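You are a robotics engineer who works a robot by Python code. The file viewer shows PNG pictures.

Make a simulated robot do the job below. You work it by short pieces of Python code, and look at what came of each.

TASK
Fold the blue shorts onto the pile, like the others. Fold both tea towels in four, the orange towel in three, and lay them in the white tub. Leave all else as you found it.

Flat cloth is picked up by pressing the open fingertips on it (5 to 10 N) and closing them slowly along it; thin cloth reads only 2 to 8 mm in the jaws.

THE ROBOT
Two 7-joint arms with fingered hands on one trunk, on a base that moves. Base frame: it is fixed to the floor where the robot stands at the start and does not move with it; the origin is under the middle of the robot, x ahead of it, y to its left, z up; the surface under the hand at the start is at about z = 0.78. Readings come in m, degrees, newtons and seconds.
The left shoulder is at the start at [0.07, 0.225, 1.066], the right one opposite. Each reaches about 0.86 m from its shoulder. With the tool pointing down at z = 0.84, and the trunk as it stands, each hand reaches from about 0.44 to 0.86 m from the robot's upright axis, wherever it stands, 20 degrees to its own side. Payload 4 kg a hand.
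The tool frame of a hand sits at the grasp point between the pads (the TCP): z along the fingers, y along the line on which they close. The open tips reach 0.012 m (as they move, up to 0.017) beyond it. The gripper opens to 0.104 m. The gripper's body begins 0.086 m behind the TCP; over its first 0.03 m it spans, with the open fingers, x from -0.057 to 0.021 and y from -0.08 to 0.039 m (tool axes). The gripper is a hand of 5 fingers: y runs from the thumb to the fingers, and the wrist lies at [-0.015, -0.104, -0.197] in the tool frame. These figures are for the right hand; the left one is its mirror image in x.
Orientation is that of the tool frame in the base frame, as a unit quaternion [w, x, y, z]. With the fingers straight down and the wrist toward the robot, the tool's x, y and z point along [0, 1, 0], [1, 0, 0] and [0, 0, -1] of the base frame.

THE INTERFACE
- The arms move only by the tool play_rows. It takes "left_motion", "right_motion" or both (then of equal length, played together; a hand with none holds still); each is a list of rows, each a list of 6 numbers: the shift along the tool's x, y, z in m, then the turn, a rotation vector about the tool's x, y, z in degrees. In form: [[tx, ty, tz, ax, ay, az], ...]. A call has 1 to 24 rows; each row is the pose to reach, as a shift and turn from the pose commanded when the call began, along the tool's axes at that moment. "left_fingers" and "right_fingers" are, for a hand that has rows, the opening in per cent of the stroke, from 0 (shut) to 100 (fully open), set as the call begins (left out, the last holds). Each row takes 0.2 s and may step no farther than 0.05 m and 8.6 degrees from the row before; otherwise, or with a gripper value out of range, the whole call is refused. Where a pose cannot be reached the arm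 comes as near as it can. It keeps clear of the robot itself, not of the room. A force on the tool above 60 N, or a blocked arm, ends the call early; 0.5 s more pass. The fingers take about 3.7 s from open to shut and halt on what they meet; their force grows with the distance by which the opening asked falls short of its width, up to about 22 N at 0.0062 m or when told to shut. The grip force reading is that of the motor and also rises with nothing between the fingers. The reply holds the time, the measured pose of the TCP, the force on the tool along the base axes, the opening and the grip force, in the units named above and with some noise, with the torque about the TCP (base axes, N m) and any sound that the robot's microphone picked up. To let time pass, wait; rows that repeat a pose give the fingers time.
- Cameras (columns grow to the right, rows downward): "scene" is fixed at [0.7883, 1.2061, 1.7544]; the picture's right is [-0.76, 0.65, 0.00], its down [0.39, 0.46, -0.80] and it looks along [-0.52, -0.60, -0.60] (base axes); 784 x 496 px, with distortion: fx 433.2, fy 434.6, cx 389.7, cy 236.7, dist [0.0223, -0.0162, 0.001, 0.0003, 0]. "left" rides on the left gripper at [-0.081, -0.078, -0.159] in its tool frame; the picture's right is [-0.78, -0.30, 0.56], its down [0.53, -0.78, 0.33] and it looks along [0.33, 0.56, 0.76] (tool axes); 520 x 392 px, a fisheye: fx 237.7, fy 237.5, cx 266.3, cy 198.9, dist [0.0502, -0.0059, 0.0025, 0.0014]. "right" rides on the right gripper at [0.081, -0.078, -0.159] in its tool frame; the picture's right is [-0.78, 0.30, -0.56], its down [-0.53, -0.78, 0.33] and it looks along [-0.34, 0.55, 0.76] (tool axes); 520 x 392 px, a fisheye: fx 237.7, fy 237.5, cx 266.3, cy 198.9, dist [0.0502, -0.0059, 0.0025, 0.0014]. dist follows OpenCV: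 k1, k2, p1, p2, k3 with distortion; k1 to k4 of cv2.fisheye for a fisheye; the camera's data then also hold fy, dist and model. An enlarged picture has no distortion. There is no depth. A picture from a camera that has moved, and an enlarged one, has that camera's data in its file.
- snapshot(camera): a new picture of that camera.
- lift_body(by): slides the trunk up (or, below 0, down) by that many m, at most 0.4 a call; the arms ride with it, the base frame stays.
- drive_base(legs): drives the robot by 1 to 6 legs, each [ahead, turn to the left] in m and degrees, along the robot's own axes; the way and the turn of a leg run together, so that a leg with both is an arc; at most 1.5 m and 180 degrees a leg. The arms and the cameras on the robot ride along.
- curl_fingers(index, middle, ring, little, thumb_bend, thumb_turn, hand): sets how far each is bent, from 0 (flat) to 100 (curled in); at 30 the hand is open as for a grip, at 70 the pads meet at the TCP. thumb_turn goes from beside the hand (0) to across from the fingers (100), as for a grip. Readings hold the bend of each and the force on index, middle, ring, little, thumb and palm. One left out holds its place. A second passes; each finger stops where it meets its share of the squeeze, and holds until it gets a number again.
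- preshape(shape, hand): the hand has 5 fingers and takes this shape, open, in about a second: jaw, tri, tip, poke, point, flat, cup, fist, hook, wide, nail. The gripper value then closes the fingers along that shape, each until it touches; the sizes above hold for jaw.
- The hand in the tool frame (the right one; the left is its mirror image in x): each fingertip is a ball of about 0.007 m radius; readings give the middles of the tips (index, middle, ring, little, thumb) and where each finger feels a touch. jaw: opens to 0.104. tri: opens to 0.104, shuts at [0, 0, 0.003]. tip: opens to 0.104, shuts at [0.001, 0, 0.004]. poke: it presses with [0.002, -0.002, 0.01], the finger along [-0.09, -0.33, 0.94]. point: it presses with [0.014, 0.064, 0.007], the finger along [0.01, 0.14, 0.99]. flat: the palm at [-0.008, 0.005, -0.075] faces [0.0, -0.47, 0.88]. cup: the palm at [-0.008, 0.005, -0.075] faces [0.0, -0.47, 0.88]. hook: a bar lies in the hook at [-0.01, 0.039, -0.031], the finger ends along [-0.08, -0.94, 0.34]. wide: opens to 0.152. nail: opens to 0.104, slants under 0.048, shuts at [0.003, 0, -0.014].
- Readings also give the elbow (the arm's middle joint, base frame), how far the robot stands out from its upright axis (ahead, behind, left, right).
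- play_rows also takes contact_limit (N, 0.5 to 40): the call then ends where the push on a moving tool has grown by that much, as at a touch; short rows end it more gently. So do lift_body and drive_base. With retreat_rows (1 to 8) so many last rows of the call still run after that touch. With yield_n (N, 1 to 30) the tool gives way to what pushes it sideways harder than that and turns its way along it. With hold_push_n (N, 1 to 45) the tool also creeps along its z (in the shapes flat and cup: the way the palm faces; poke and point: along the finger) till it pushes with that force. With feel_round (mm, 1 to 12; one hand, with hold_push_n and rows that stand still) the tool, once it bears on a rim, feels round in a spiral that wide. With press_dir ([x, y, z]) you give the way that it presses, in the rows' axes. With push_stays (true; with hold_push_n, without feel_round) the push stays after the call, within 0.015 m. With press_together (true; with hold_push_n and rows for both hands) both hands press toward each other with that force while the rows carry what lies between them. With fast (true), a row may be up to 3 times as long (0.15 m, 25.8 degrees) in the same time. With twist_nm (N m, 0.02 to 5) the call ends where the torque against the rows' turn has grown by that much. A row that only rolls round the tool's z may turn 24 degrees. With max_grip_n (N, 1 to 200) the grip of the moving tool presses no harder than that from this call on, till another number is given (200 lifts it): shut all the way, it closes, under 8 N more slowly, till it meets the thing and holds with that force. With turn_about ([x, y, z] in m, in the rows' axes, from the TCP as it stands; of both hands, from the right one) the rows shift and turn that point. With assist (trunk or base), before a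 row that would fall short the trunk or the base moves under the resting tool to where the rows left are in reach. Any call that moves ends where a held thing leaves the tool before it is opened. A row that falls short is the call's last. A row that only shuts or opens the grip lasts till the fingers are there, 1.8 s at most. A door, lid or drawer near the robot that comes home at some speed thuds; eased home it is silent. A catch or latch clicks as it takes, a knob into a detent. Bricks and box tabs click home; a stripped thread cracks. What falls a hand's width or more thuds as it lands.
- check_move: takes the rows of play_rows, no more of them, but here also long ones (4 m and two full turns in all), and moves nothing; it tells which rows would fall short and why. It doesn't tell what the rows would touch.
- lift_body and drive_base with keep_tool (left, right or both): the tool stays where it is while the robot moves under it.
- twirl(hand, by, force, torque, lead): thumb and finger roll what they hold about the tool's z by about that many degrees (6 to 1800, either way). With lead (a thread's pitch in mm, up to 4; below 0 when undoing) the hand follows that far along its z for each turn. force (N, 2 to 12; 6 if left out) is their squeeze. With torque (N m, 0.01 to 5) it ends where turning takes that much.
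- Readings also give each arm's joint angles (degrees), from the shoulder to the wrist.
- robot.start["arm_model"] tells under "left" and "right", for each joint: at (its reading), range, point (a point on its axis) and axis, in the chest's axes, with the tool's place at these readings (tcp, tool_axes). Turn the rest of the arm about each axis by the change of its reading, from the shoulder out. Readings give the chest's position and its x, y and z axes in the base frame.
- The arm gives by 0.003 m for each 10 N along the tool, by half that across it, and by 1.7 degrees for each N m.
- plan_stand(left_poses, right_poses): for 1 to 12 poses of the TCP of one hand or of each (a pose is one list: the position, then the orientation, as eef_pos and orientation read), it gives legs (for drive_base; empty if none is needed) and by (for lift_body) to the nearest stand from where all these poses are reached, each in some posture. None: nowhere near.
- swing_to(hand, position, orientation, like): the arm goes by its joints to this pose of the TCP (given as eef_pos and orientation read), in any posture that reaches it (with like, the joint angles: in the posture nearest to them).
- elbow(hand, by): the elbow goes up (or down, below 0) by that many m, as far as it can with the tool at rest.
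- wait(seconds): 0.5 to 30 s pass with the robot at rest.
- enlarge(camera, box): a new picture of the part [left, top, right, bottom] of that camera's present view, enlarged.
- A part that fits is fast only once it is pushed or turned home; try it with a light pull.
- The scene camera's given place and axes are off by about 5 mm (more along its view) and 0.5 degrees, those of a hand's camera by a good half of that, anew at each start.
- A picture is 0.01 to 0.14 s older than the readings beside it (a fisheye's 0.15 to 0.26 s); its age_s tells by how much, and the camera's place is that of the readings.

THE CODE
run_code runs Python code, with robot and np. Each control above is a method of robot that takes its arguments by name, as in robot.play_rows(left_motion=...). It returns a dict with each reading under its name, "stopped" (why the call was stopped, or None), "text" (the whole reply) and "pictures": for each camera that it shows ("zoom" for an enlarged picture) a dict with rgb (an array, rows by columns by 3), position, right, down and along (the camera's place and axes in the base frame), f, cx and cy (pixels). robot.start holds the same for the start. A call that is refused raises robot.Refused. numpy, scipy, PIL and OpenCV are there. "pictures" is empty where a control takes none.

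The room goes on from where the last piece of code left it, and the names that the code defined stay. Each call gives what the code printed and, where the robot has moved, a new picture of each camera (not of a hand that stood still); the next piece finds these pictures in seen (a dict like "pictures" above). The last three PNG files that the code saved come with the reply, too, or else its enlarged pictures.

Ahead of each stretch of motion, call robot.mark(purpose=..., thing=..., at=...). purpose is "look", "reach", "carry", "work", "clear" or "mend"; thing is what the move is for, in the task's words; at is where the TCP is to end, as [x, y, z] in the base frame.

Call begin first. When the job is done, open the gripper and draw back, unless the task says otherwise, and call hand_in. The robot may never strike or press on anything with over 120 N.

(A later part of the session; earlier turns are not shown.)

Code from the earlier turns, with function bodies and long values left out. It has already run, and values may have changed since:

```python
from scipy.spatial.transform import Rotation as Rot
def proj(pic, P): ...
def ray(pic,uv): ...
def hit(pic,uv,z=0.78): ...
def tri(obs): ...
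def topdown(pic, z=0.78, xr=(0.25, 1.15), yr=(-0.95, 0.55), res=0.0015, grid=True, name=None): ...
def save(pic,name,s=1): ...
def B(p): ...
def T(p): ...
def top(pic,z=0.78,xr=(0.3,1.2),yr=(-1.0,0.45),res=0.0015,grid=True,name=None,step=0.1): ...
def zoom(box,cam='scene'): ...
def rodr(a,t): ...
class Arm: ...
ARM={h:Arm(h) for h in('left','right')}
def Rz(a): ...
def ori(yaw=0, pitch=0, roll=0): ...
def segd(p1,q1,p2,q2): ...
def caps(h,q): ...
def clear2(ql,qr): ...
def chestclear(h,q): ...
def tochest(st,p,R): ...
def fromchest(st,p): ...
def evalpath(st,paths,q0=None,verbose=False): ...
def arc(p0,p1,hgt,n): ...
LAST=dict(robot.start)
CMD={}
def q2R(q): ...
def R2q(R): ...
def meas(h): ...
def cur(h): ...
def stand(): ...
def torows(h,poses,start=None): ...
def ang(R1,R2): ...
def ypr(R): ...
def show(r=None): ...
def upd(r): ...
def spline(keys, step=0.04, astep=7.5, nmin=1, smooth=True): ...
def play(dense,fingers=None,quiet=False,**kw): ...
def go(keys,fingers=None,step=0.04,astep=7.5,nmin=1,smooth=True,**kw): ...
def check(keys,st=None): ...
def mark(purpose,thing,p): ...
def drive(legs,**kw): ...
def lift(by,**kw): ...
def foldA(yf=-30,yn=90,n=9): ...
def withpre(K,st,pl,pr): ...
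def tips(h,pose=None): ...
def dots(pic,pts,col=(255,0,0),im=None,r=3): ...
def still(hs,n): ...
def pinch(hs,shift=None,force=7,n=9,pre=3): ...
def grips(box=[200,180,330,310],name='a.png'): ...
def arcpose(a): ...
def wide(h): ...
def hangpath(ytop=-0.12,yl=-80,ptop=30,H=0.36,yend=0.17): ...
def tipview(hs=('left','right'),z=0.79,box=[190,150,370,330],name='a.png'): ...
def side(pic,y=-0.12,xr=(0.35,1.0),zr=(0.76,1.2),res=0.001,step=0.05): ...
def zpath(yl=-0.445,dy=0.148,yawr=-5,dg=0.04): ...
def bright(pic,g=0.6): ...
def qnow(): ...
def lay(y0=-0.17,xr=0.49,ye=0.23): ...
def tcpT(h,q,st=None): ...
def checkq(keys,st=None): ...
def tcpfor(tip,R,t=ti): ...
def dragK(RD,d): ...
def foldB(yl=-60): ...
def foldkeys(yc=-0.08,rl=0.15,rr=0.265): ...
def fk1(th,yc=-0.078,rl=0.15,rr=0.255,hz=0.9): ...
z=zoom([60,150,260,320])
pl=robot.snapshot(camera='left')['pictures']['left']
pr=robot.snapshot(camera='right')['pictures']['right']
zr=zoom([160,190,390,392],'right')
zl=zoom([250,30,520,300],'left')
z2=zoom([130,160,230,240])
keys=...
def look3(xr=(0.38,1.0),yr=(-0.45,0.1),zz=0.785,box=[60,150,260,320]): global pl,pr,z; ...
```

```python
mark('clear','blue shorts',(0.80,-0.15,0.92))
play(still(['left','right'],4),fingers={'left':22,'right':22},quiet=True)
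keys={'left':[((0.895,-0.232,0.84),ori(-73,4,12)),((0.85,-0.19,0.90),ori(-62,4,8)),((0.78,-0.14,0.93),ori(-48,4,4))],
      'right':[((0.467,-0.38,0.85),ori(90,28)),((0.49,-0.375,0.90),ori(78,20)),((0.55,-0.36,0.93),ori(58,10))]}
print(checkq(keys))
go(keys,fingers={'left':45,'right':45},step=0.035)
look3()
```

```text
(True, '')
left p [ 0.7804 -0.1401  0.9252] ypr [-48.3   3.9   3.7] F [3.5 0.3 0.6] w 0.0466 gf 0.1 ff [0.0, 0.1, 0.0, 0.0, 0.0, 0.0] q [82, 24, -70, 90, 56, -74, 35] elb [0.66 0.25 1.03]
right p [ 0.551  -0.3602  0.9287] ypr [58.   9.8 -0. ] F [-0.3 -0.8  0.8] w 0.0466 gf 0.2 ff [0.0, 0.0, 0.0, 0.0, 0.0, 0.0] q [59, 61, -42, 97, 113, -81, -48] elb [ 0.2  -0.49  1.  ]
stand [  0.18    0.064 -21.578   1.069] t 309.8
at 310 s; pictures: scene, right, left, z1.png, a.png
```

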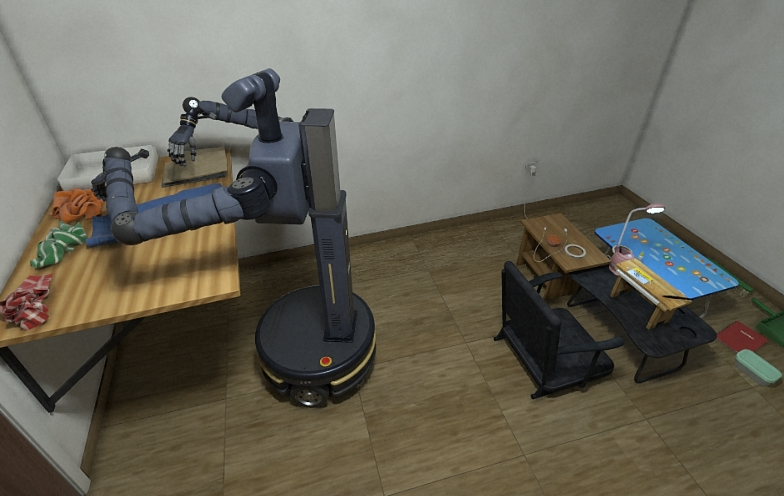

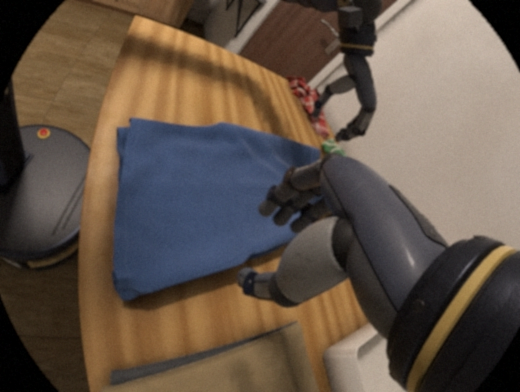

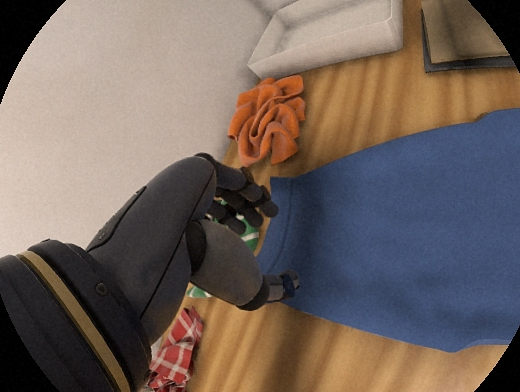

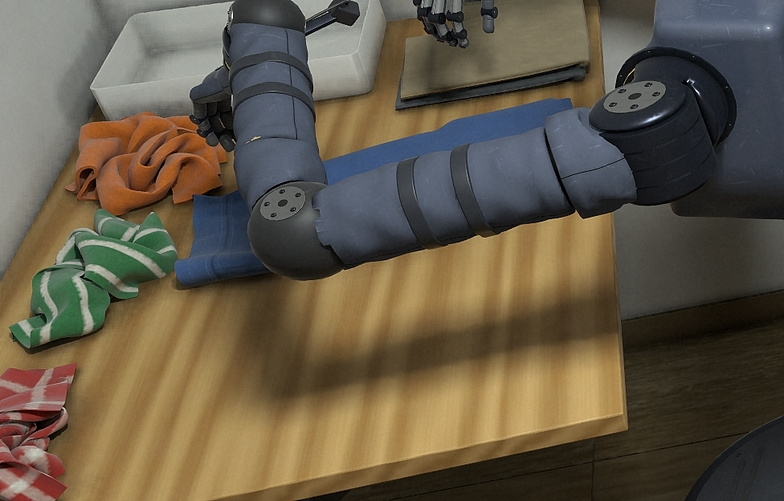

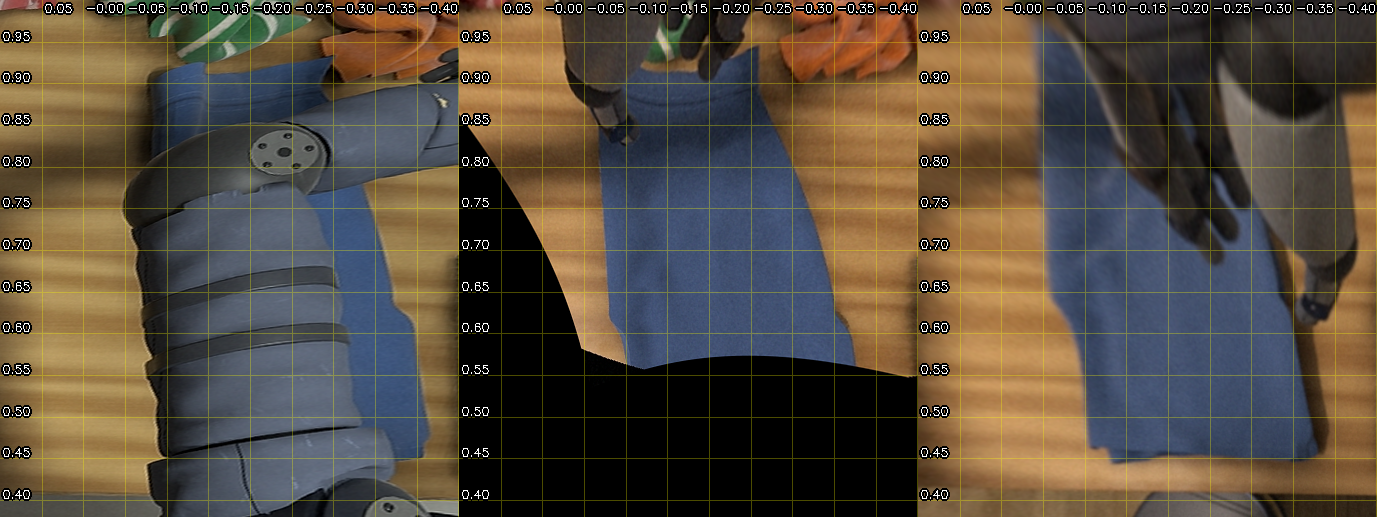

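```python
QN=qnow()
print(QN)
def pickpath(yl,yr):
    return {'left':[((0.655,-0.105,z),ori(yl,0)) for z in (0.9,0.795,0.93,1.08)],'right':[((0.655,-0.325,z),ori(yr,0)) for z in (0.9,0.795,0.93,1.08)]}
def placepath(yl,yr,pe=45):
    K=[(0.70,1.10,0),(0.66,1.04,8),(0.55,0.94,pe*0.6),(0.43,0.85,pe),(0.38,0.86,pe)]
    return {'left':[((x,-0.46,z),ori(yl,p)) for x,z,p in K],'right':[((x,-0.68,z),ori(yr,p)) for x,z,p in K]}
def arr(P): return {h:[(np.array(p,float),R) for p,R in v] for h,v in P.items()}
import time,itertools
t0=time.time(); res=[]
for (x,y),hd,zc in itertools.product([(0.18,0.064),(0.22,0.03),(0.25,0.0),(0.18,-0.05),(0.28,-0.03)],(-35,-48,-60),(1.07,1.17)):
    st=(x,y,hd,zc)
    b=evalpath(st,arr(placepath(-20,0)))
    if b['err']<0.004:
        a=evalpath(st,arr(pickpath(-20,0))); print(st,'place',b,'\n      pick',a)
print(time.time()-t0)
```

```text
{'left': array([ 81.9,  24.2, -70.4,  89.7,  55.8, -74.5,  35.1]), 'right': array([ 59.3,  61.3, -41.7,  96.6, 113.4, -81.1, -48.5])}
0.9198174476623535
at 310 s; pictures: none, as the robot has not moved
```

```python
for st in [(0.22,0.03,-48,1.07),(0.2,-0.08,-50,1.1),(0.12,-0.15,-40,1.1)]:
    print(st); print(evalpath(st,arr(placepath(-20,0)),verbose=True))
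print(ARM['left'].lo,ARM['left'].hi,ARM['right'].lo,ARM['right'].hi)
print({k:v for k,v in LAST.items() if 'stand' in k or 'out' in k or 'base' in k or 'chest' in k})
```

```text
(0.22, 0.03, -48, 1.07)
0 left [ 106.   -3.  -71.   43.   52. -102.   65.] 0.0001 [ 0.62 -0.13  1.17]
0 right [102.   5. -58.  18.  81. -72. -36.] 0.0895 [ 0.3  -0.42  1.15]
1 left [ 101.    1.  -78.   65.   48. -103.   81.] 0.0001 [ 0.64 -0.12  1.14]
1 right [ 97.   9. -52.  18.  83. -69. -43.] 0.0413 [ 0.29 -0.44  1.12]
2 left [  92.   -9.  -93.   80.   33. -113.  105.] 0.0 [ 0.6  -0.16  1.08]
2 right [ 69.  33. -38.  55.  94. -60. -46.] 0.0001 [ 0.15 -0.49  0.98]
3 left [  81.  -22. -109.   76.   18. -114.  117.] 0.0512 [ 0.53 -0.18  1.02]
3 right [ 36.  41. -12.  66. 114. -58. -73.] 0.0001 [ 0.05 -0.44  0.88]
4 left [  44.  -22.  -84.   81.  -45. -114.   81.] 0.058 [ 0.47 -0.12  0.86]
4 right [ 30.  43.  -2.  70. 113. -63. -71.] 0.0001 [ 0.03 -0.42  0.87]
{'err': np.float64(0.0895), 'arms': np.float64(0.005), 'chest': np.float64(-0.027), 'margin': np.float64(1.0), 'elb_y': np.float64(-0.49), 'elb_z': np.float64(0.86)}
(0.2, -0.08, -50, 1.1)
0 left [ 101.   24.  -71.   84.   58. -111.   77.] 0.0001 [ 0.7  -0.14  1.17]
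0 right [101.  -4. -56.  18.  78. -73. -29.] 0.0442 [ 0.31 -0.5   1.17]
1 left [ 100.   25.  -81.   99.   55. -109.   93.] 0.0002 [ 0.7  -0.14  1.15]
1 right [ 92.   3. -51.  29.  78. -70. -30.] 0.0001 [ 0.28 -0.53  1.13]
2 left [ 104.    5. -108.  111.   51. -114.  131.] 0.0 [ 0.63 -0.23  1.18]
2 right [ 58.  34. -42.  81.  81. -51. -24.] 0.0 [ 0.1  -0.58  0.97]
3 left [ 103.  -22. -126.  103.   57. -114.  153.] 0.0462 [ 0.5  -0.3   1.15]
3 right [ 22.  42. -17.  91. 110. -41. -64.] 0.0001 [-0.02 -0.5   0.87]
4 left [ 103.  -22. -120.  104.   58. -114.  151.] 0.074 [ 0.5  -0.3   1.16]
4 right [ 13.  43.  -6.  95. 111. -46. -64.] 0.0001 [-0.05 -0.48  0.87]
{'err': np.float64(0.074), 'arms': np.float64(0.007), 'chest': np.float64(0.015), 'margin': np.float64(1.0), 'elb_y': np.float64(-0.58), 'elb_z': np.float64(0.87)}
(0.12, -0.15, -40, 1.1)
0 left [ 100.   23.  -70.   78.   58. -103.   65.] 0.0001 [ 0.62 -0.13  1.16]
0 right [102.  -2. -56.  18.  73. -73. -20.] 0.0334 [ 0.29 -0.55  1.18]
1 left [  97.   27.  -78.   97.   52. -101.   81.] 0.0001 [ 0.63 -0.12  1.14]
1 right [ 90.  11. -55.  43.  72. -69. -13.] 0.0001 [ 0.25 -0.61  1.11]
2 left [  92.   16.  -98.  117.   31. -114.  112.] 0.0 [ 0.61 -0.18  1.11]
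2 right [ 58.  41. -48.  92.  68. -45.  -2.] 0.0 [ 0.07 -0.67  0.98]
3 left [ 105.  -22. -131.  112.   52. -114.  158.] 0.0226 [ 0.45 -0.32  1.16]
3 right [ 52.  68. -78. 105.  64.  10.   7.] 0.0001 [-0.08 -0.67  1.02]
4 left [ 106.  -22. -124.  114.   55. -114.  156.] 0.0492 [ 0.45 -0.32  1.17]
4 right [ 50.  77. -78. 111.  57.  14.  14.] 0.0 [-0.12 -0.66  1.04]
{'err': np.float64(0.0492), 'arms': np.float64(0.016), 'chest': np.float64(0.014), 'margin': np.float64(1.0), 'elb_y': np.float64(-0.67), 'elb_z': np.float64(0.98)}
[ -66.  -23. -147.    2. -164. -115. -172.] [170. 147. 147. 144. 164. 115. 172.] [ -66.  -23. -147.    2. -164. -115. -172.] [170. 147. 147. 144. 164. 115. 172.]
{'stands out': [0.7, 0.27, 0.42, 0.58], 'chest position': [0.1908, -0.008, 1.0686], 'chest axes': [[0.7244, -0.6893, -0.0003], [0.6893, 0.7244, 0.0007], [-0.0003, -0.0007, 1.0]], "left joints allow a turn about the tool's z of": [100.0, -130.0], "right joints allow a turn about the tool's z of": [220.0, -130.0]}
at 310 s; pictures: none, as the robot has not moved
```

```python
def Ry(a): return Rot.from_euler('y',a,degrees=True).as_matrix()
def placepath(yl,yr,pe=30):
    K=[(0.685,1.09,0),(0.655,1.04,5),(0.55,0.94,pe*0.6),(0.435,0.85,pe),(0.41,0.88,pe)]
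    return {'left':[((x,-0.46,z),Ry(-p)@ori(yl,0)) for x,z,p in K],'right':[((x,-0.68,z),Ry(-p)@ori(yr,0)) for x,z,p in K]}
print(ypr(Ry(-30)@ori(0,0)))
t0=time.time(); res=[]
for x,y,hd,zc in itertools.product((0.0,0.06,0.12,0.18),(-0.1,-0.18,-0.26,-0.34),(-10,-22,-34,-46),(1.07,1.2)):
    st=(x,y,hd,zc)
    b=evalpath(st,arr(placepath(-25,-5)))
    if b['err']<0.004:
        print(st,{k:float(v) for k,v in b.items()})
print(time.time()-t0)
```

```text
[ 0. 30.  0.]
(0.0, -0.26, -10, 1.07) {'err': 0.0002, 'arms': 0.042, 'chest': 0.014, 'margin': 2.0, 'elb_y': -0.82, 'elb_z': 0.97}
(0.0, -0.26, -10, 1.2) {'err': 0.0002, 'arms': 0.042, 'chest': 0.024, 'margin': 16.0, 'elb_y': -0.82, 'elb_z': 0.97}
(0.0, -0.26, -22, 1.2) {'err': 0.0002, 'arms': 0.042, 'chest': 0.048, 'margin': 8.0, 'elb_y': -0.78, 'elb_z': 0.97}
(0.0, -0.34, -10, 1.2) {'err': 0.0002, 'arms': 0.042, 'chest': 0.042, 'margin': 12.0, 'elb_y': -0.89, 'elb_z': 0.95}
(0.0, -0.34, -22, 1.2) {'err': 0.0002, 'arms': 0.042, 'chest': 0.041, 'margin': 11.0, 'elb_y': -0.86, 'elb_z': 0.94}
(0.06, -0.18, -10, 1.2) {'err': 0.0002, 'arms': 0.042, 'chest': -0.028, 'margin': 7.0, 'elb_y': -0.74, 'elb_z': 0.95}
(0.06, -0.18, -22, 1.07) {'err': 0.0002, 'arms': 0.042, 'chest': 0.028, 'margin': 1.0, 'elb_y': -0.73, 'elb_z': 0.99}
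(0.06, -0.18, -22, 1.2) {'err': 0.0001, 'arms': 0.042, 'chest': -0.002, 'margin': 7.0, 'elb_y': -0.72, 'elb_z': 0.95}
(0.06, -0.26, -10, 1.07) {'err': 0.0001, 'arms': 0.042, 'chest': -0.003, 'margin': 1.0, 'elb_y': -0.82, 'elb_z': 1.02}
(0.06, -0.26, -10, 1.2) {'err': 0.0002, 'arms': 0.042, 'chest': -0.003, 'margin': 12.0, 'elb_y': -0.82, 'elb_z': 0.92}
(0.06, -0.26, -22, 1.07) {'err': 0.0002, 'arms': 0.042, 'chest': 0.015, 'margin': 1.0, 'elb_y': -0.81, 'elb_z': 1.01}
(0.06, -0.26, -22, 1.2) {'err': 0.0002, 'arms': 0.042, 'chest': 0.016, 'margin': 4.0, 'elb_y': -0.8, 'elb_z': 0.9}
(0.06, -0.26, -34, 1.2) {'err': 0.0002, 'arms': 0.042, 'chest': 0.022, 'margin': 8.0, 'elb_y': -0.77, 'elb_z': 0.88}
(0.06, -0.34, -10, 1.2) {'err': 0.0002, 'arms': 0.042, 'chest': -0.017, 'margin': 6.0, 'elb_y': -0.9, 'elb_z': 0.9}
(0.06, -0.34, -22, 1.2) {'err': 0.0002, 'arms': 0.042, 'chest': -0.014, 'margin': 8.0, 'elb_y': -0.87, 'elb_z': 0.89}
(0.06, -0.34, -34, 1.2) {'err': 0.0002, 'arms': 0.042, 'chest': -0.02, 'margin': 9.0, 'elb_y': -0.84, 'elb_z': 0.88}
(0.12, -0.1, -34, 1.2) {'err': 0.0026, 'arms': 0.04, 'chest': -0.032, 'margin': 2.0, 'elb_y': -0.61, 'elb_z': 0.93}
(0.12, -0.18, -10, 1.2) {'err': 0.0002, 'arms': 0.042, 'chest': -0.043, 'margin': 4.0, 'elb_y': -0.74, 'elb_z': 0.93}
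(0.12, -0.18, -34, 1.07) {'err': 0.0002, 'arms': 0.042, 'chest': 0.015, 'margin': 1.0, 'elb_y': -0.72, 'elb_z': 0.98}
(0.12, -0.18, -34, 1.2) {'err': 0.0001, 'arms': 0.042, 'chest': 0.018, 'margin': 1.0, 'elb_y': -0.71, 'elb_z': 1.05}
(0.12, -0.26, -10, 1.2) {'err': 0.0002, 'arms': 0.042, 'chest': -0.047, 'margin': 3.0, 'elb_y': -0.82, 'elb_z': 0.89}
(0.12, -0.26, -34, 1.07) {'err': 0.0001, 'arms': 0.042, 'chest': -0.025, 'margin': 1.0, 'elb_y': -0.8, 'elb_z': 0.98}
(0.12, -0.26, -46, 1.2) {'err': 0.0002, 'arms': 0.042, 'chest': -0.018, 'margin': 1.0, 'elb_y': -0.75, 'elb_z': 1.0}
(0.12, -0.34, -10, 1.2) {'err': 0.0002, 'arms': 0.042, 'chest': -0.046, 'margin': 1.0, 'elb_y': -0.9, 'elb_z': 0.88}
(0.12, -0.34, -22, 1.2) {'err': 0.0002, 'arms': 0.042, 'chest': -0.046, 'margin': 5.0, 'elb_y': -0.88, 'elb_z': 0.87}
(0.18, -0.18, -10, 1.2) {'err': 0.0002, 'arms': 0.042, 'chest': -0.052, 'margin': 1.0, 'elb_y': -0.74, 'elb_z': 0.9}
(0.18, -0.18, -46, 1.07) {'err': 0.0002, 'arms': 0.042, 'chest': -0.002, 'margin': 1.0, 'elb_y': -0.7, 'elb_z': 0.96}
(0.18, -0.26, -46, 1.07) {'err': 0.0038, 'arms': 0.041, 'chest': -0.05, 'margin': 1.0, 'elb_y': -0.79, 'elb_z': 0.96}
5.208052635192871
at 310 s; pictures: none, as the robot has not moved
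```

```python
def F(d): return {k:float(v) for k,v in d.items()}
def placepath(yl,yr,pe=30,yl2=None,yr2=None):
    K=[(0.68,1.08,0,0),(0.65,1.035,5,0.1),(0.55,0.94,pe*0.6,0.5),(0.435,0.85,pe,1),(0.41,0.88,pe,1)]
    yl2=yl if yl2 is None else yl2; yr2=yr if yr2 is None else yr2
    return {'left':[((x,-0.46,z),ori(yl+(yl2-yl)*f,p)) for x,z,p,f in K],'right':[((x,-0.68,z),ori(yr+(yr2-yr)*f,p)) for x,z,p,f in K]}
t0=time.time()
for yl,yr in [(-30,-25),(-25,-15)]:
  print(yl,yr)
  for x,y,hd,zc in itertools.product((0.03,0.08,0.13,0.18),(-0.04,-0.09,-0.14,-0.19),(-25,-33,-41,-50),(1.07,1.15)):
    st=(x,y,hd,zc)
    b=evalpath(st,arr(placepath(yl,yr)))
    if b['err']<0.004 and b['elb_y']>-0.69 and b['chest']>0.0:
        a=evalpath(st,arr(pickpath(-15,0)))
        print(st,F(b),'| pick',a['err'],a['chest'],a['margin'])
print(time.time()-t0)
```

```text
-30 -25
(0.08, -0.14, -33, 1.15) {'err': 0.001, 'arms': 0.052, 'chest': 0.023, 'margin': 5.0, 'elb_y': -0.67, 'elb_z': 0.91} | pick 0.0002 0.035 14.0
(0.13, -0.09, -25, 1.07) {'err': 0.0002, 'arms': 0.053, 'chest': 0.014, 'margin': 1.0, 'elb_y': -0.65, 'elb_z': 0.99} | pick 0.0002 0.086 8.0
(0.13, -0.09, -33, 1.07) {'err': 0.0032, 'arms': 0.05, 'chest': 0.027, 'margin': 1.0, 'elb_y': -0.63, 'elb_z': 0.99} | pick 0.0002 0.064 4.0
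(0.13, -0.14, -33, 1.15) {'err': 0.0002, 'arms': 0.053, 'chest': 0.02, 'margin': 1.0, 'elb_y': -0.68, 'elb_z': 1.04} | pick 0.0002 0.048 4.0
(0.13, -0.14, -41, 1.15) {'err': 0.0001, 'arms': 0.053, 'chest': 0.032, 'margin': 1.0, 'elb_y': -0.66, 'elb_z': 1.0} | pick 0.0066 0.027 1.0
(0.13, -0.19, -50, 1.15) {'err': 0.0032, 'arms': 0.05, 'chest': 0.004, 'margin': 1.0, 'elb_y': -0.68, 'elb_z': 0.96} | pick 0.0176 0.012 1.0
(0.18, -0.09, -41, 1.07) {'err': 0.0001, 'arms': 0.053, 'chest': 0.017, 'margin': 1.0, 'elb_y': -0.63, 'elb_z': 0.98} | pick 0.0285 0.064 1.0
(0.18, -0.09, -41, 1.15) {'err': 0.0001, 'arms': 0.053, 'chest': 0.018, 'margin': 1.0, 'elb_y': -0.62, 'elb_z': 1.03} | pick 0.0267 0.059 1.0
(0.18, -0.14, -50, 1.07) {'err': 0.0033, 'arms': 0.05, 'chest': 0.01, 'margin': 1.0, 'elb_y': -0.65, 'elb_z': 0.94} | pick 0.0589 0.034 1.0
(0.18, -0.14, -50, 1.15) {'err': 0.0002, 'arms': 0.053, 'chest': 0.01, 'margin': 1.0, 'elb_y': -0.65, 'elb_z': 0.99} | pick 0.0588 0.027 1.0
-25 -15
(0.13, -0.14, -33, 1.15) {'err': 0.0002, 'arms': 0.04, 'chest': 0.02, 'margin': 1.0, 'elb_y': -0.68, 'elb_z': 1.04} | pick 0.0002 0.048 4.0
(0.13, -0.14, -41, 1.15) {'err': 0.0001, 'arms': 0.04, 'chest': 0.026, 'margin': 1.0, 'elb_y': -0.66, 'elb_z': 0.99} | pick 0.0066 0.027 1.0
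(0.18, -0.14, -50, 1.15) {'err': 0.0002, 'arms': 0.039, 'chest': 0.015, 'margin': 1.0, 'elb_y': -0.64, 'elb_z': 0.99} | pick 0.0588 0.027 1.0
10.353548288345337
at 310 s; pictures: none, as the robot has not moved
```

```python
res=[]
for x,y,hd,zc in itertools.product((0.08,0.10,0.12,0.14),(-0.11,-0.13,-0.15),(-28,-32,-36),(1.10,1.14,1.18)):
    st=(x,y,hd,zc)
    b=evalpath(st,arr(placepath(-25,-20)))
    if b['err']<0.002 and b['elb_y']>-0.69 and b['chest']>0.0:
        res.append((st,F(b)))
for st,b in res:
    pp=pickpath(-15,-5); pq=placepath(-25,-20)
    full={h:pp[h]+pq[h] for h in pp}
    print(st,b,checkq(arr(full),st))
```

```text
(0.08, -0.11, -28, 1.14) {'err': 0.0003, 'arms': 0.041, 'chest': 0.005, 'margin': 5.0, 'elb_y': -0.65, 'elb_z': 0.93} (True, '')
(0.08, -0.13, -28, 1.1) {'err': 0.0004, 'arms': 0.041, 'chest': 0.034, 'margin': 1.0, 'elb_y': -0.67, 'elb_z': 0.98} (True, '')
(0.08, -0.13, -28, 1.14) {'err': 0.0002, 'arms': 0.041, 'chest': 0.01, 'margin': 4.0, 'elb_y': -0.67, 'elb_z': 0.93} (True, '')
(0.08, -0.13, -32, 1.18) {'err': 0.0002, 'arms': 0.041, 'chest': 0.008, 'margin': 9.0, 'elb_y': -0.65, 'elb_z': 0.92} (True, '')
(0.08, -0.15, -32, 1.14) {'err': 0.0002, 'arms': 0.041, 'chest': 0.004, 'margin': 2.0, 'elb_y': -0.68, 'elb_z': 0.87} (True, '')
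(0.08, -0.15, -32, 1.18) {'err': 0.0002, 'arms': 0.041, 'chest': 0.014, 'margin': 7.0, 'elb_y': -0.68, 'elb_z': 0.91} (True, '')
(0.1, -0.11, -28, 1.1) {'err': 0.0002, 'arms': 0.041, 'chest': 0.026, 'margin': 1.0, 'elb_y': -0.66, 'elb_z': 0.98} (True, '')
(0.1, -0.13, -28, 1.1) {'err': 0.0002, 'arms': 0.041, 'chest': 0.028, 'margin': 1.0, 'elb_y': -0.68, 'elb_z': 1.0} (True, '')
(0.1, -0.13, -32, 1.1) {'err': 0.0002, 'arms': 0.041, 'chest': 0.031, 'margin': 1.0, 'elb_y': -0.67, 'elb_z': 1.0} (True, '')
(0.1, -0.13, -32, 1.18) {'err': 0.0002, 'arms': 0.041, 'chest': 0.002, 'margin': 6.0, 'elb_y': -0.67, 'elb_z': 0.92} (True, '')
(0.1, -0.13, -36, 1.18) {'err': 0.0002, 'arms': 0.041, 'chest': 0.005, 'margin': 3.0, 'elb_y': -0.65, 'elb_z': 0.9} (True, '')
(0.1, -0.15, -36, 1.14) {'err': 0.0002, 'arms': 0.041, 'chest': 0.034, 'margin': 1.0, 'elb_y': -0.68, 'elb_z': 0.99} (True, '')
(0.1, -0.15, -36, 1.18) {'err': 0.0002, 'arms': 0.041, 'chest': 0.007, 'margin': 4.0, 'elb_y': -0.67, 'elb_z': 0.88} (True, '')
(0.12, -0.11, -28, 1.1) {'err': 0.0002, 'arms': 0.041, 'chest': 0.02, 'margin': 1.0, 'elb_y': -0.66, 'elb_z': 1.01} (True, '')
(0.12, -0.11, -32, 1.1) {'err': 0.0002, 'arms': 0.041, 'chest': 0.024, 'margin': 1.0, 'elb_y': -0.65, 'elb_z': 1.01} (True, '')
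(0.12, -0.11, -32, 1.14) {'err': 0.0002, 'arms': 0.041, 'chest': 0.023, 'margin': 1.0, 'elb_y': -0.65, 'elb_z': 1.02} (True, '')
(0.12, -0.11, -36, 1.14) {'err': 0.0002, 'arms': 0.041, 'chest': 0.027, 'margin': 1.0, 'elb_y': -0.64, 'elb_z': 1.0} (True, '')
(0.12, -0.13, -32, 1.1) {'err': 0.0002, 'arms': 0.041, 'chest': 0.024, 'margin': 1.0, 'elb_y': -0.68, 'elb_z': 1.03} (True, '')
(0.12, -0.13, -32, 1.14) {'err': 0.0002, 'arms': 0.041, 'chest': 0.024, 'margin': 1.0, 'elb_y': -0.67, 'elb_z': 1.04} (True, '')
(0.12, -0.13, -36, 1.1) {'err': 0.0002, 'arms': 0.041, 'chest': 0.027, 'margin': 1.0, 'elb_y': -0.67, 'elb_z': 0.99} (True, '')
(0.12, -0.13, -36, 1.14) {'err': 0.0002, 'arms': 0.041, 'chest': 0.027, 'margin': 1.0, 'elb_y': -0.66, 'elb_z': 1.01} (True, '')
(0.14, -0.11, -32, 1.1) {'err': 0.0002, 'arms': 0.041, 'chest': 0.018, 'margin': 1.0, 'elb_y': -0.66, 'elb_z': 1.03} (True, '')
(0.14, -0.11, -32, 1.14) {'err': 0.0002, 'arms': 0.041, 'chest': 0.017, 'margin': 1.0, 'elb_y': -0.66, 'elb_z': 1.05} (True, '')
(0.14, -0.11, -36, 1.1) {'err': 0.0002, 'arms': 0.041, 'chest': 0.02, 'margin': 1.0, 'elb_y': -0.65, 'elb_z': 1.0} (True, '')
(0.14, -0.11, -36, 1.14) {'err': 0.0002, 'arms': 0.041, 'chest': 0.02, 'margin': 1.0, 'elb_y': -0.65, 'elb_z': 1.03} (True, '')
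(0.14, -0.11, -36, 1.18) {'err': 0.0002, 'arms': 0.041, 'chest': 0.02, 'margin': 1.0, 'elb_y': -0.64, 'elb_z': 1.04} (True, '')
(0.14, -0.13, -32, 1.1) {'err': 0.0002, 'arms': 0.041, 'chest': 0.014, 'margin': 1.0, 'elb_y': -0.68, 'elb_z': 1.03} (True, '')
(0.14, -0.13, -32, 1.14) {'err': 0.0003, 'arms': 0.041, 'chest': 0.015, 'margin': 1.0, 'elb_y': -0.68, 'elb_z': 1.05} (True, '')
(0.14, -0.13, -32, 1.18) {'err': 0.0002, 'arms': 0.041, 'chest': 0.014, 'margin': 1.0, 'elb_y': -0.67, 'elb_z': 1.06} (True, '')
(0.14, -0.13, -36, 1.1) {'err': 0.0002, 'arms': 0.041, 'chest': 0.019, 'margin': 1.0, 'elb_y': -0.67, 'elb_z': 1.01} (True, '')
(0.14, -0.13, -36, 1.14) {'err': 0.0001, 'arms': 0.041, 'chest': 0.02, 'margin': 1.0, 'elb_y': -0.67, 'elb_z': 1.03} (True, '')
(0.14, -0.13, -36, 1.18) {'err': 0.0001, 'arms': 0.041, 'chest': 0.02, 'margin': 1.0, 'elb_y': -0.66, 'elb_z': 1.04} (True, '')
(0.14, -0.15, -36, 1.18) {'err': 0.0001, 'arms': 0.041, 'chest': 0.012, 'margin': 1.0, 'elb_y': -0.68, 'elb_z': 1.04} (True, '')
at 310 s; pictures: scene
```

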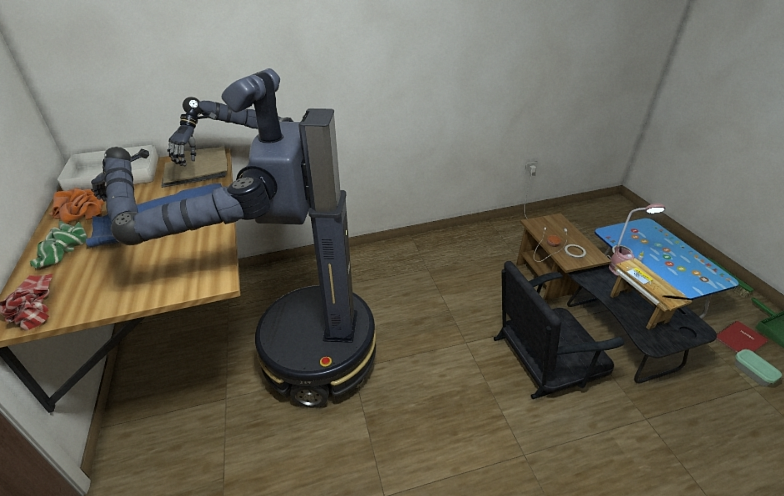

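```python
from scipy.optimize import least_squares
def simlegs(s,legs):
    x,y,h=s[:3]
    for d,a in legs:
        ar=np.radians(a); c=d*(np.sinc(ar/2/np.pi)); m=np.radians(h)+ar/2
        x+=c*np.cos(m); y+=c*np.sin(m); h+=a
    return np.array([x,y,h])
ST=(0.11,-0.11,-33,1.13); now=stand()
for a1 in (50,60,70,80):
    f=lambda v: (simlegs(now,[[v[0],a1],[0,v[1]],[v[2],0]])-np.array(ST[:3]))*[1,1,0.01]
    s=least_squares(f,[-0.25,-70,0.2]); print(a1,s.x.round(3))
def relpose(st,p,R,now=None):
    now=now or stand(); pc,Rc=tochest(st,np.array(p,float),R); return fromchest(now,pc),Rz(now[2])@Rc
keys={'left':[relpose(ST,(0.655,-0.105,0.97),ori(-15,0))],'right':[relpose(ST,(0.655,-0.325,0.97),ori(-5,0))]}
print({h:(k[0][0].round(3),ypr(k[0][1])) for h,k in keys.items()},checkq(keys))
```

```text
50 [ -0.32  -61.422   0.286]
60 [ -0.291 -71.422   0.245]
70 [ -0.271 -81.422   0.211]
80 [ -0.256 -91.422   0.183]
{'left': (array([0.713, 0.177, 0.909]), array([-3.6, -0. ,  0. ])), 'right': (array([ 0.757, -0.039,  0.909]), array([ 6.4, -0. ,  0. ]))} (True, '')
at 310 s; pictures: scene
```

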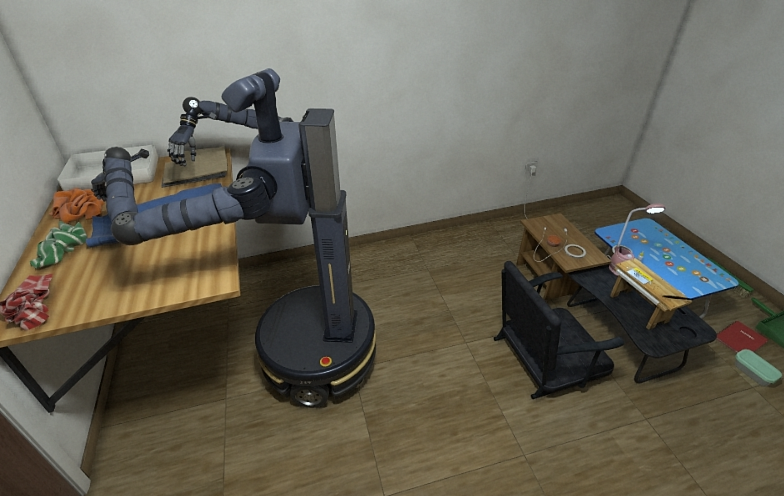

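```python
mark('reach','blue shorts',(0.655,-0.105,0.80))
go(keys,fingers={'left':50,'right':50},quiet=True)
lift(0.06)
drive([[-0.291,60],[0,-71.4],[0.245,0]])
look3(yr=(-0.8,0.0),xr=(0.38,1.0))
```

```text
left p [0.7147 0.1779 0.9648] ypr [-3.7 -0.2  0.3] F [ 1.8 -0.  -1.5] w 0.051 gf 0.1 ff [0.0, 0.0, 0.0, 0.1, 0.0, 0.0] q [71, 73, -62, 134, 57, -92, 73] elb [0.55 0.5  1.1 ]
right p [ 0.7573 -0.037   0.9655] ypr [ 6.5 -0.  -0.4] F [-0.3  0.3 -0.1] w 0.051 gf 0.1 ff [0.0, 0.1, 0.0, 0.0, 0.0, 0.1] q [79, 4, -70, 83, 50, -82, 45] elb [ 0.46 -0.29  1.08]
stand [  0.18    0.065 -21.574   1.13 ] t 314.2
left p [ 0.654  -0.1114  0.9657] ypr [-15.7  -0.3   0.2] F [ 0.9  1.1 -0.5] w 0.051 gf 0.0 ff [0.0, 0.1, 0.0, 0.0, 0.0, 0.0] q [71, 73, -62, 133, 58, -92, 73] elb [0.55 0.23 1.1 ]
right p [ 0.6521 -0.3303  0.9666] ypr [-5.3 -0.  -0.3] F [-0.2 -0.7  0.3] w 0.051 gf 0.1 ff [0.1, 0.1, 0.0, 0.0, 0.0, 0.1] q [79, 4, -70, 83, 50, -82, 45] elb [ 0.31 -0.52  1.08]
stand [  0.108  -0.113 -33.36    1.13 ] t 322.4
at 322 s; pictures: scene, right, left, z1.png
```

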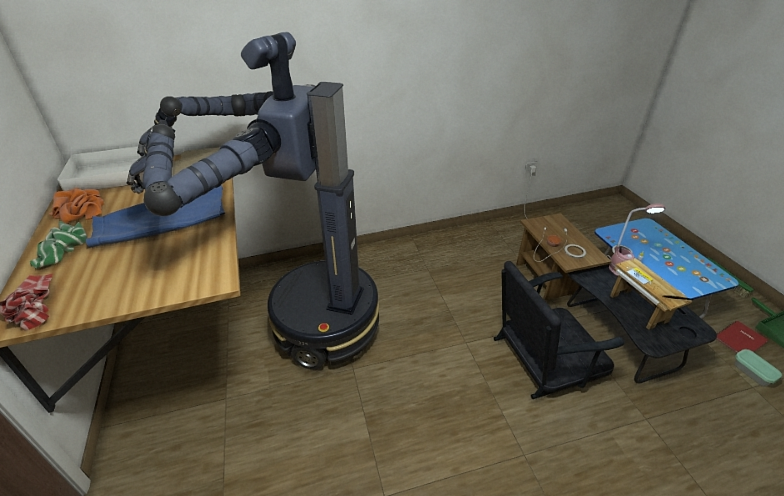

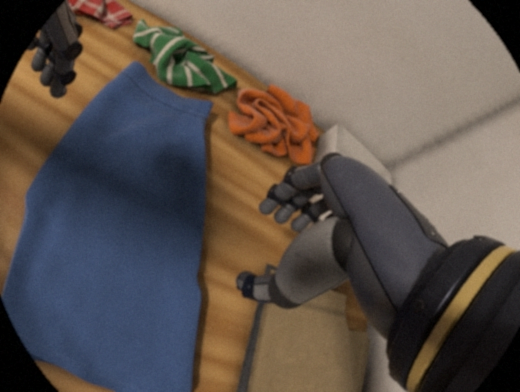

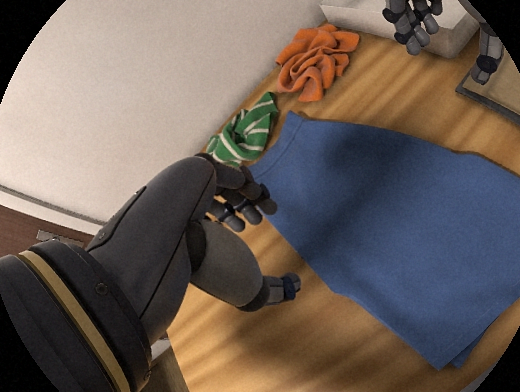

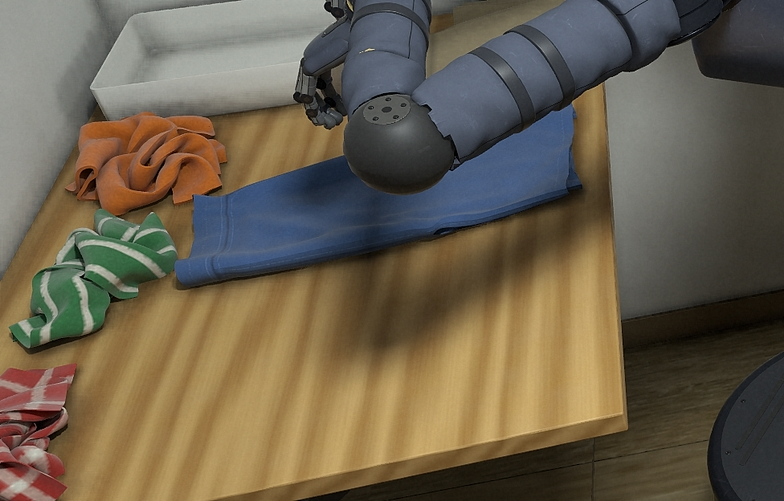

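```python
save(np.hstack([top(pl,0.795,(0.38,1.0),(-0.5,0.0),0.001,step=0.05),top(pr,0.795,(0.38,1.0),(-0.5,0.0),0.001,step=0.05)]),'b.png')
save(top(pr,0.81,(0.38,0.85),(-0.8,-0.35),0.001,step=0.05),'c.png')
```

```text
at 322 s; pictures: b.png, c.png
```

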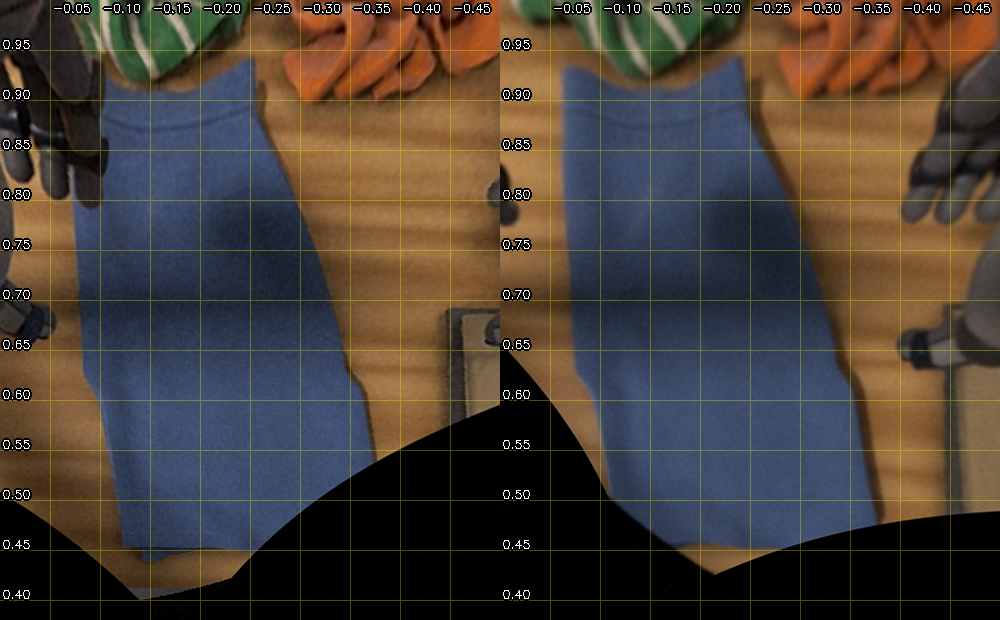

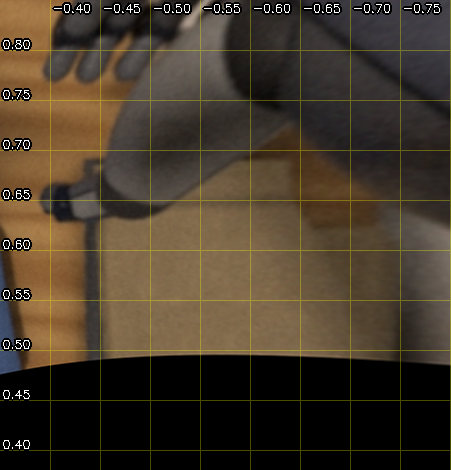

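```python
keys={'left':[((0.658,-0.109,0.86),ori(-12,0)),((0.658,-0.109,0.806),ori(-12,0))],'right':[((0.658,-0.313,0.86),ori(0,0)),((0.658,-0.313,0.806),ori(0,0))]}
print(checkq(keys))
go(keys,step=0.035,quiet=True)
pinch(['left','right'],force=8,pre=5)
grips([190,160,350,320])
```

```text
(True, '')
left p [ 0.658  -0.1097  0.7954] ypr [-12.1   0.1   0.1] F [0.7 0.6 5.2] w 0.0517 gf 0.1 ff [0.0, 0.0, 0.0, 0.0, 0.0, 0.1] q [50, 70, -74, 127, 28, -76, 86] elb [0.54 0.23 1.05]
right p [ 0.6578 -0.3145  0.7954] ypr [-0.  -0.1  0.1] F [-0.9 -1.1  4. ] w 0.0513 gf 0.1 ff [0.0, 0.0, 0.0, 0.0, 0.0, 0.0] q [64, 3, -79, 76, 39, -63, 42] elb [ 0.3  -0.5   0.99]
stand [  0.108  -0.113 -33.363   1.131] t 325.8
left p [ 0.6578 -0.1091  0.7961] ypr [-12.1   0.2   0.1] F [1.9 0.2 7.4] w 0.0 gf 22.1 ff [0.0, 0.0, 0.0, 0.1, 0.0, 0.0] q [50, 70, -74, 127, 28, -76, 86] elb [0.54 0.23 1.05]
right p [ 0.6578 -0.314   0.7968] ypr [-0.   0.1  0.1] F [-0.6 -0.6  8.3] w 0.0 gf 21.6 ff [0.0, 0.1, 0.1, 0.0, 0.0, 0.0] q [64, 3, -79, 76, 39, -63, 42] elb [ 0.29 -0.5   0.99]
stand [  0.107  -0.113 -33.36    1.131] t 330.3
at 330 s; pictures: scene, right, left, a.png
```

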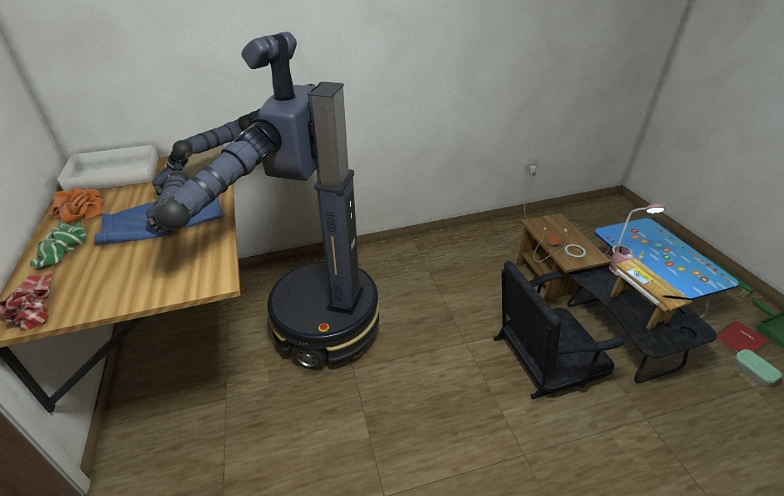

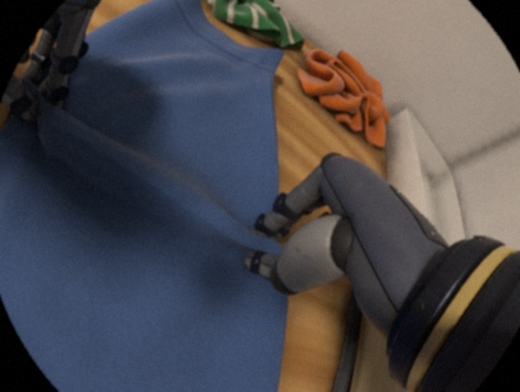

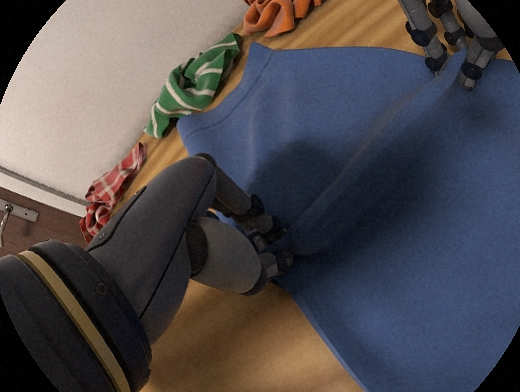

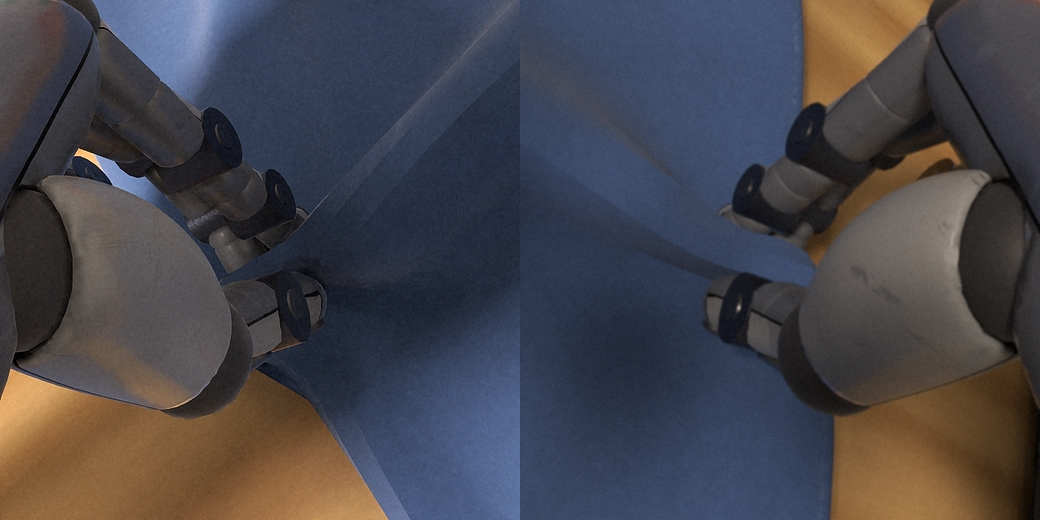

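```python
CMD.clear()
mark('carry','blue shorts',(0.435,-0.46,0.85))
keys={'left':[((0.658,-0.108,0.90),ori(-12,0))],'right':[((0.658,-0.315,0.90),ori(0,0))]}
go(keys,step=0.025)
z=zoom([80,170,240,270]); save(z,'z1.png',1.3)
```

```text
left p [ 0.6588 -0.108   0.8952] ypr [-12.2   0.1   0.1] F [ 2.2 -3.2 -0.8] w 0.0 gf 21.9 ff [0.1, 0.0, 0.1, 0.1, 0.0, 0.0] q [59, 73, -64, 133, 45, -86, 79] elb [0.55 0.24 1.08]
right p [ 0.6587 -0.3149  0.8953] ypr [-0.  -0.2  0.1] F [-0.4 -0.6 -0.5] w 0.0 gf 22.4 ff [0.0, 0.0, 0.0, 0.0, 0.0, 0.1] q [72, 3, -74, 81, 46, -73, 41] elb [ 0.31 -0.51  1.04]
stand [  0.109  -0.113 -33.363   1.13 ] t 332.2
at 332 s; pictures: scene, right, left, z1.png
```

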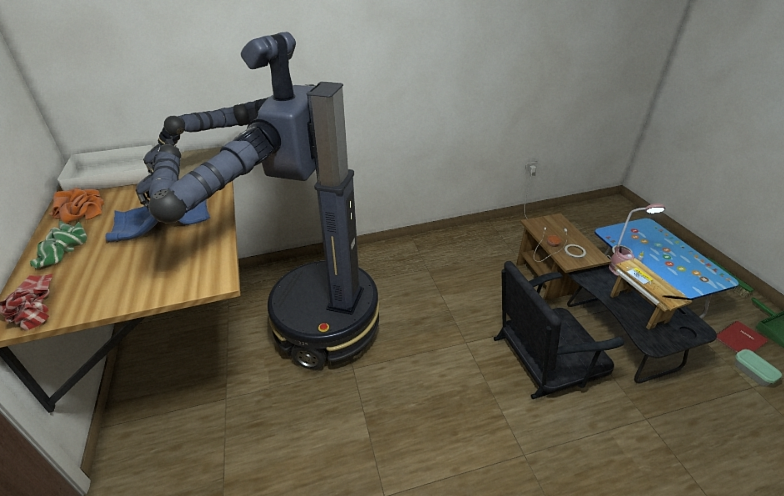

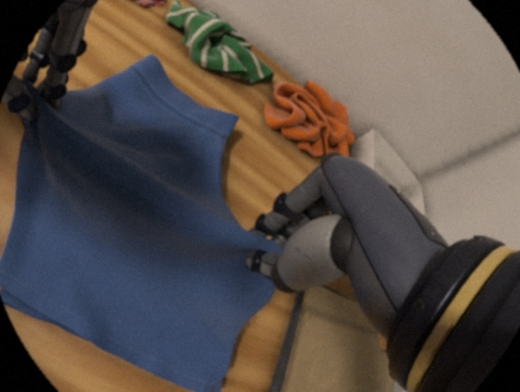

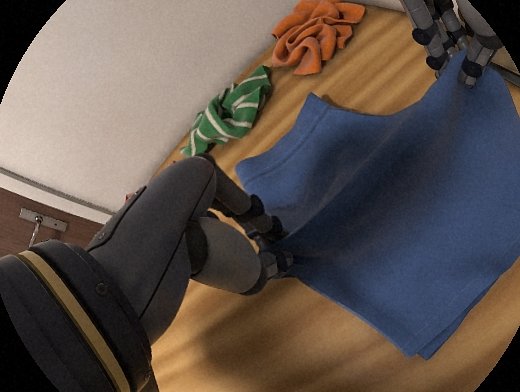

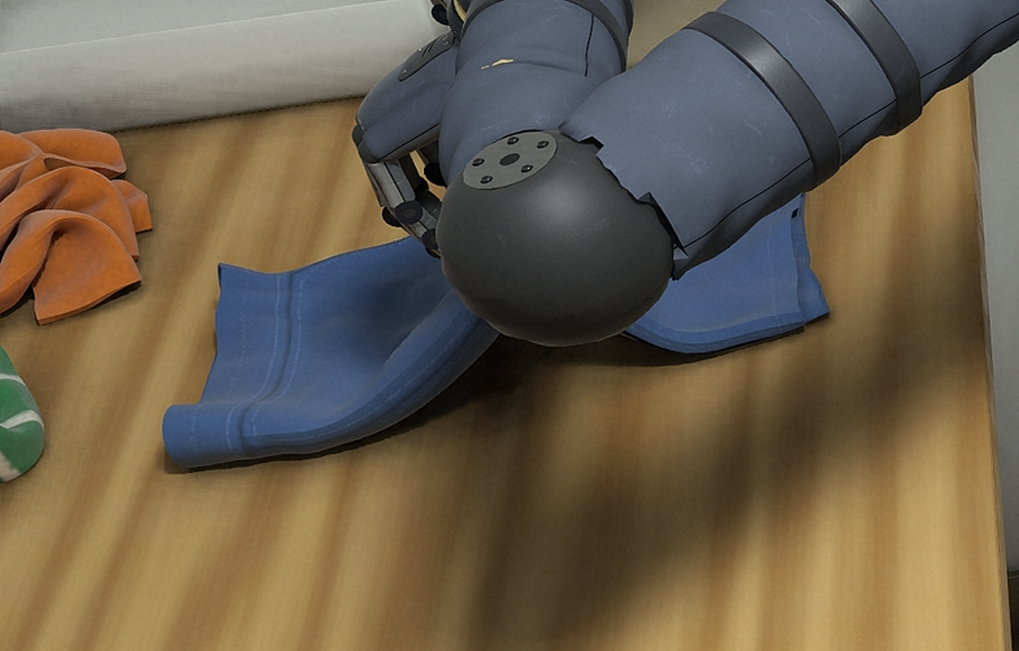

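```python
keys={'left':[((0.658,-0.108,1.02),ori(-12,0)),((0.66,-0.14,1.10),ori(-13,0)),((0.665,-0.30,1.125),ori(-18,0)),((0.67,-0.468,1.115),ori(-24,0))],
      'right':[((0.658,-0.315,1.02),ori(0,0)),((0.66,-0.347,1.10),ori(-2,0)),((0.665,-0.507,1.125),ori(-10,0)),((0.67,-0.675,1.115),ori(-18,0))]}
print(checkq(keys))
```

```text
(True, '')
at 332 s; pictures: scene
```

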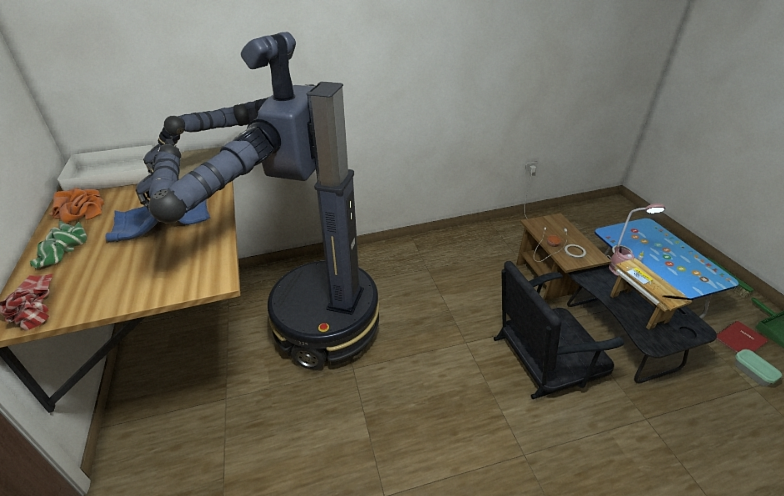

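```python
go(keys,step=0.03)
z=zoom([100,80,250,230]); save(z,'z1.png',1.2)
pl=robot.snapshot(camera='left')['pictures']['left']; pr=robot.snapshot(camera='right')['pictures']['right']
save(np.hstack([bright(pl,1.3),bright(pr,1.4)]),'b.png',1.5)
```

```text
left p [ 0.6713 -0.4678  1.1106] ypr [-23.8  -0.4  -0.2] F [ 0.6 -2.3 -2.3] w 0.0 gf 22.0 ff [0.1, 0.0, 0.0, 0.1, 0.0, 0.0] q [104, 8, -80, 64, 64, -91, 62] elb [ 0.57 -0.12  1.22]
right p [ 0.6713 -0.6748  1.1108] ypr [-17.9   0.2  -0.2] F [-0.9  0.5 -0.5] w 0.0 gf 21.9 ff [0.0, 0.1, 0.0, 0.0, 0.0, 0.0] q [101, 6, -55, 20, 61, -75, -4] elb [ 0.3  -0.53  1.2 ]
stand [  0.109  -0.113 -33.36    1.13 ] t 337.2
at 338 s; pictures: scene, right, left, z1.png, b.png
```

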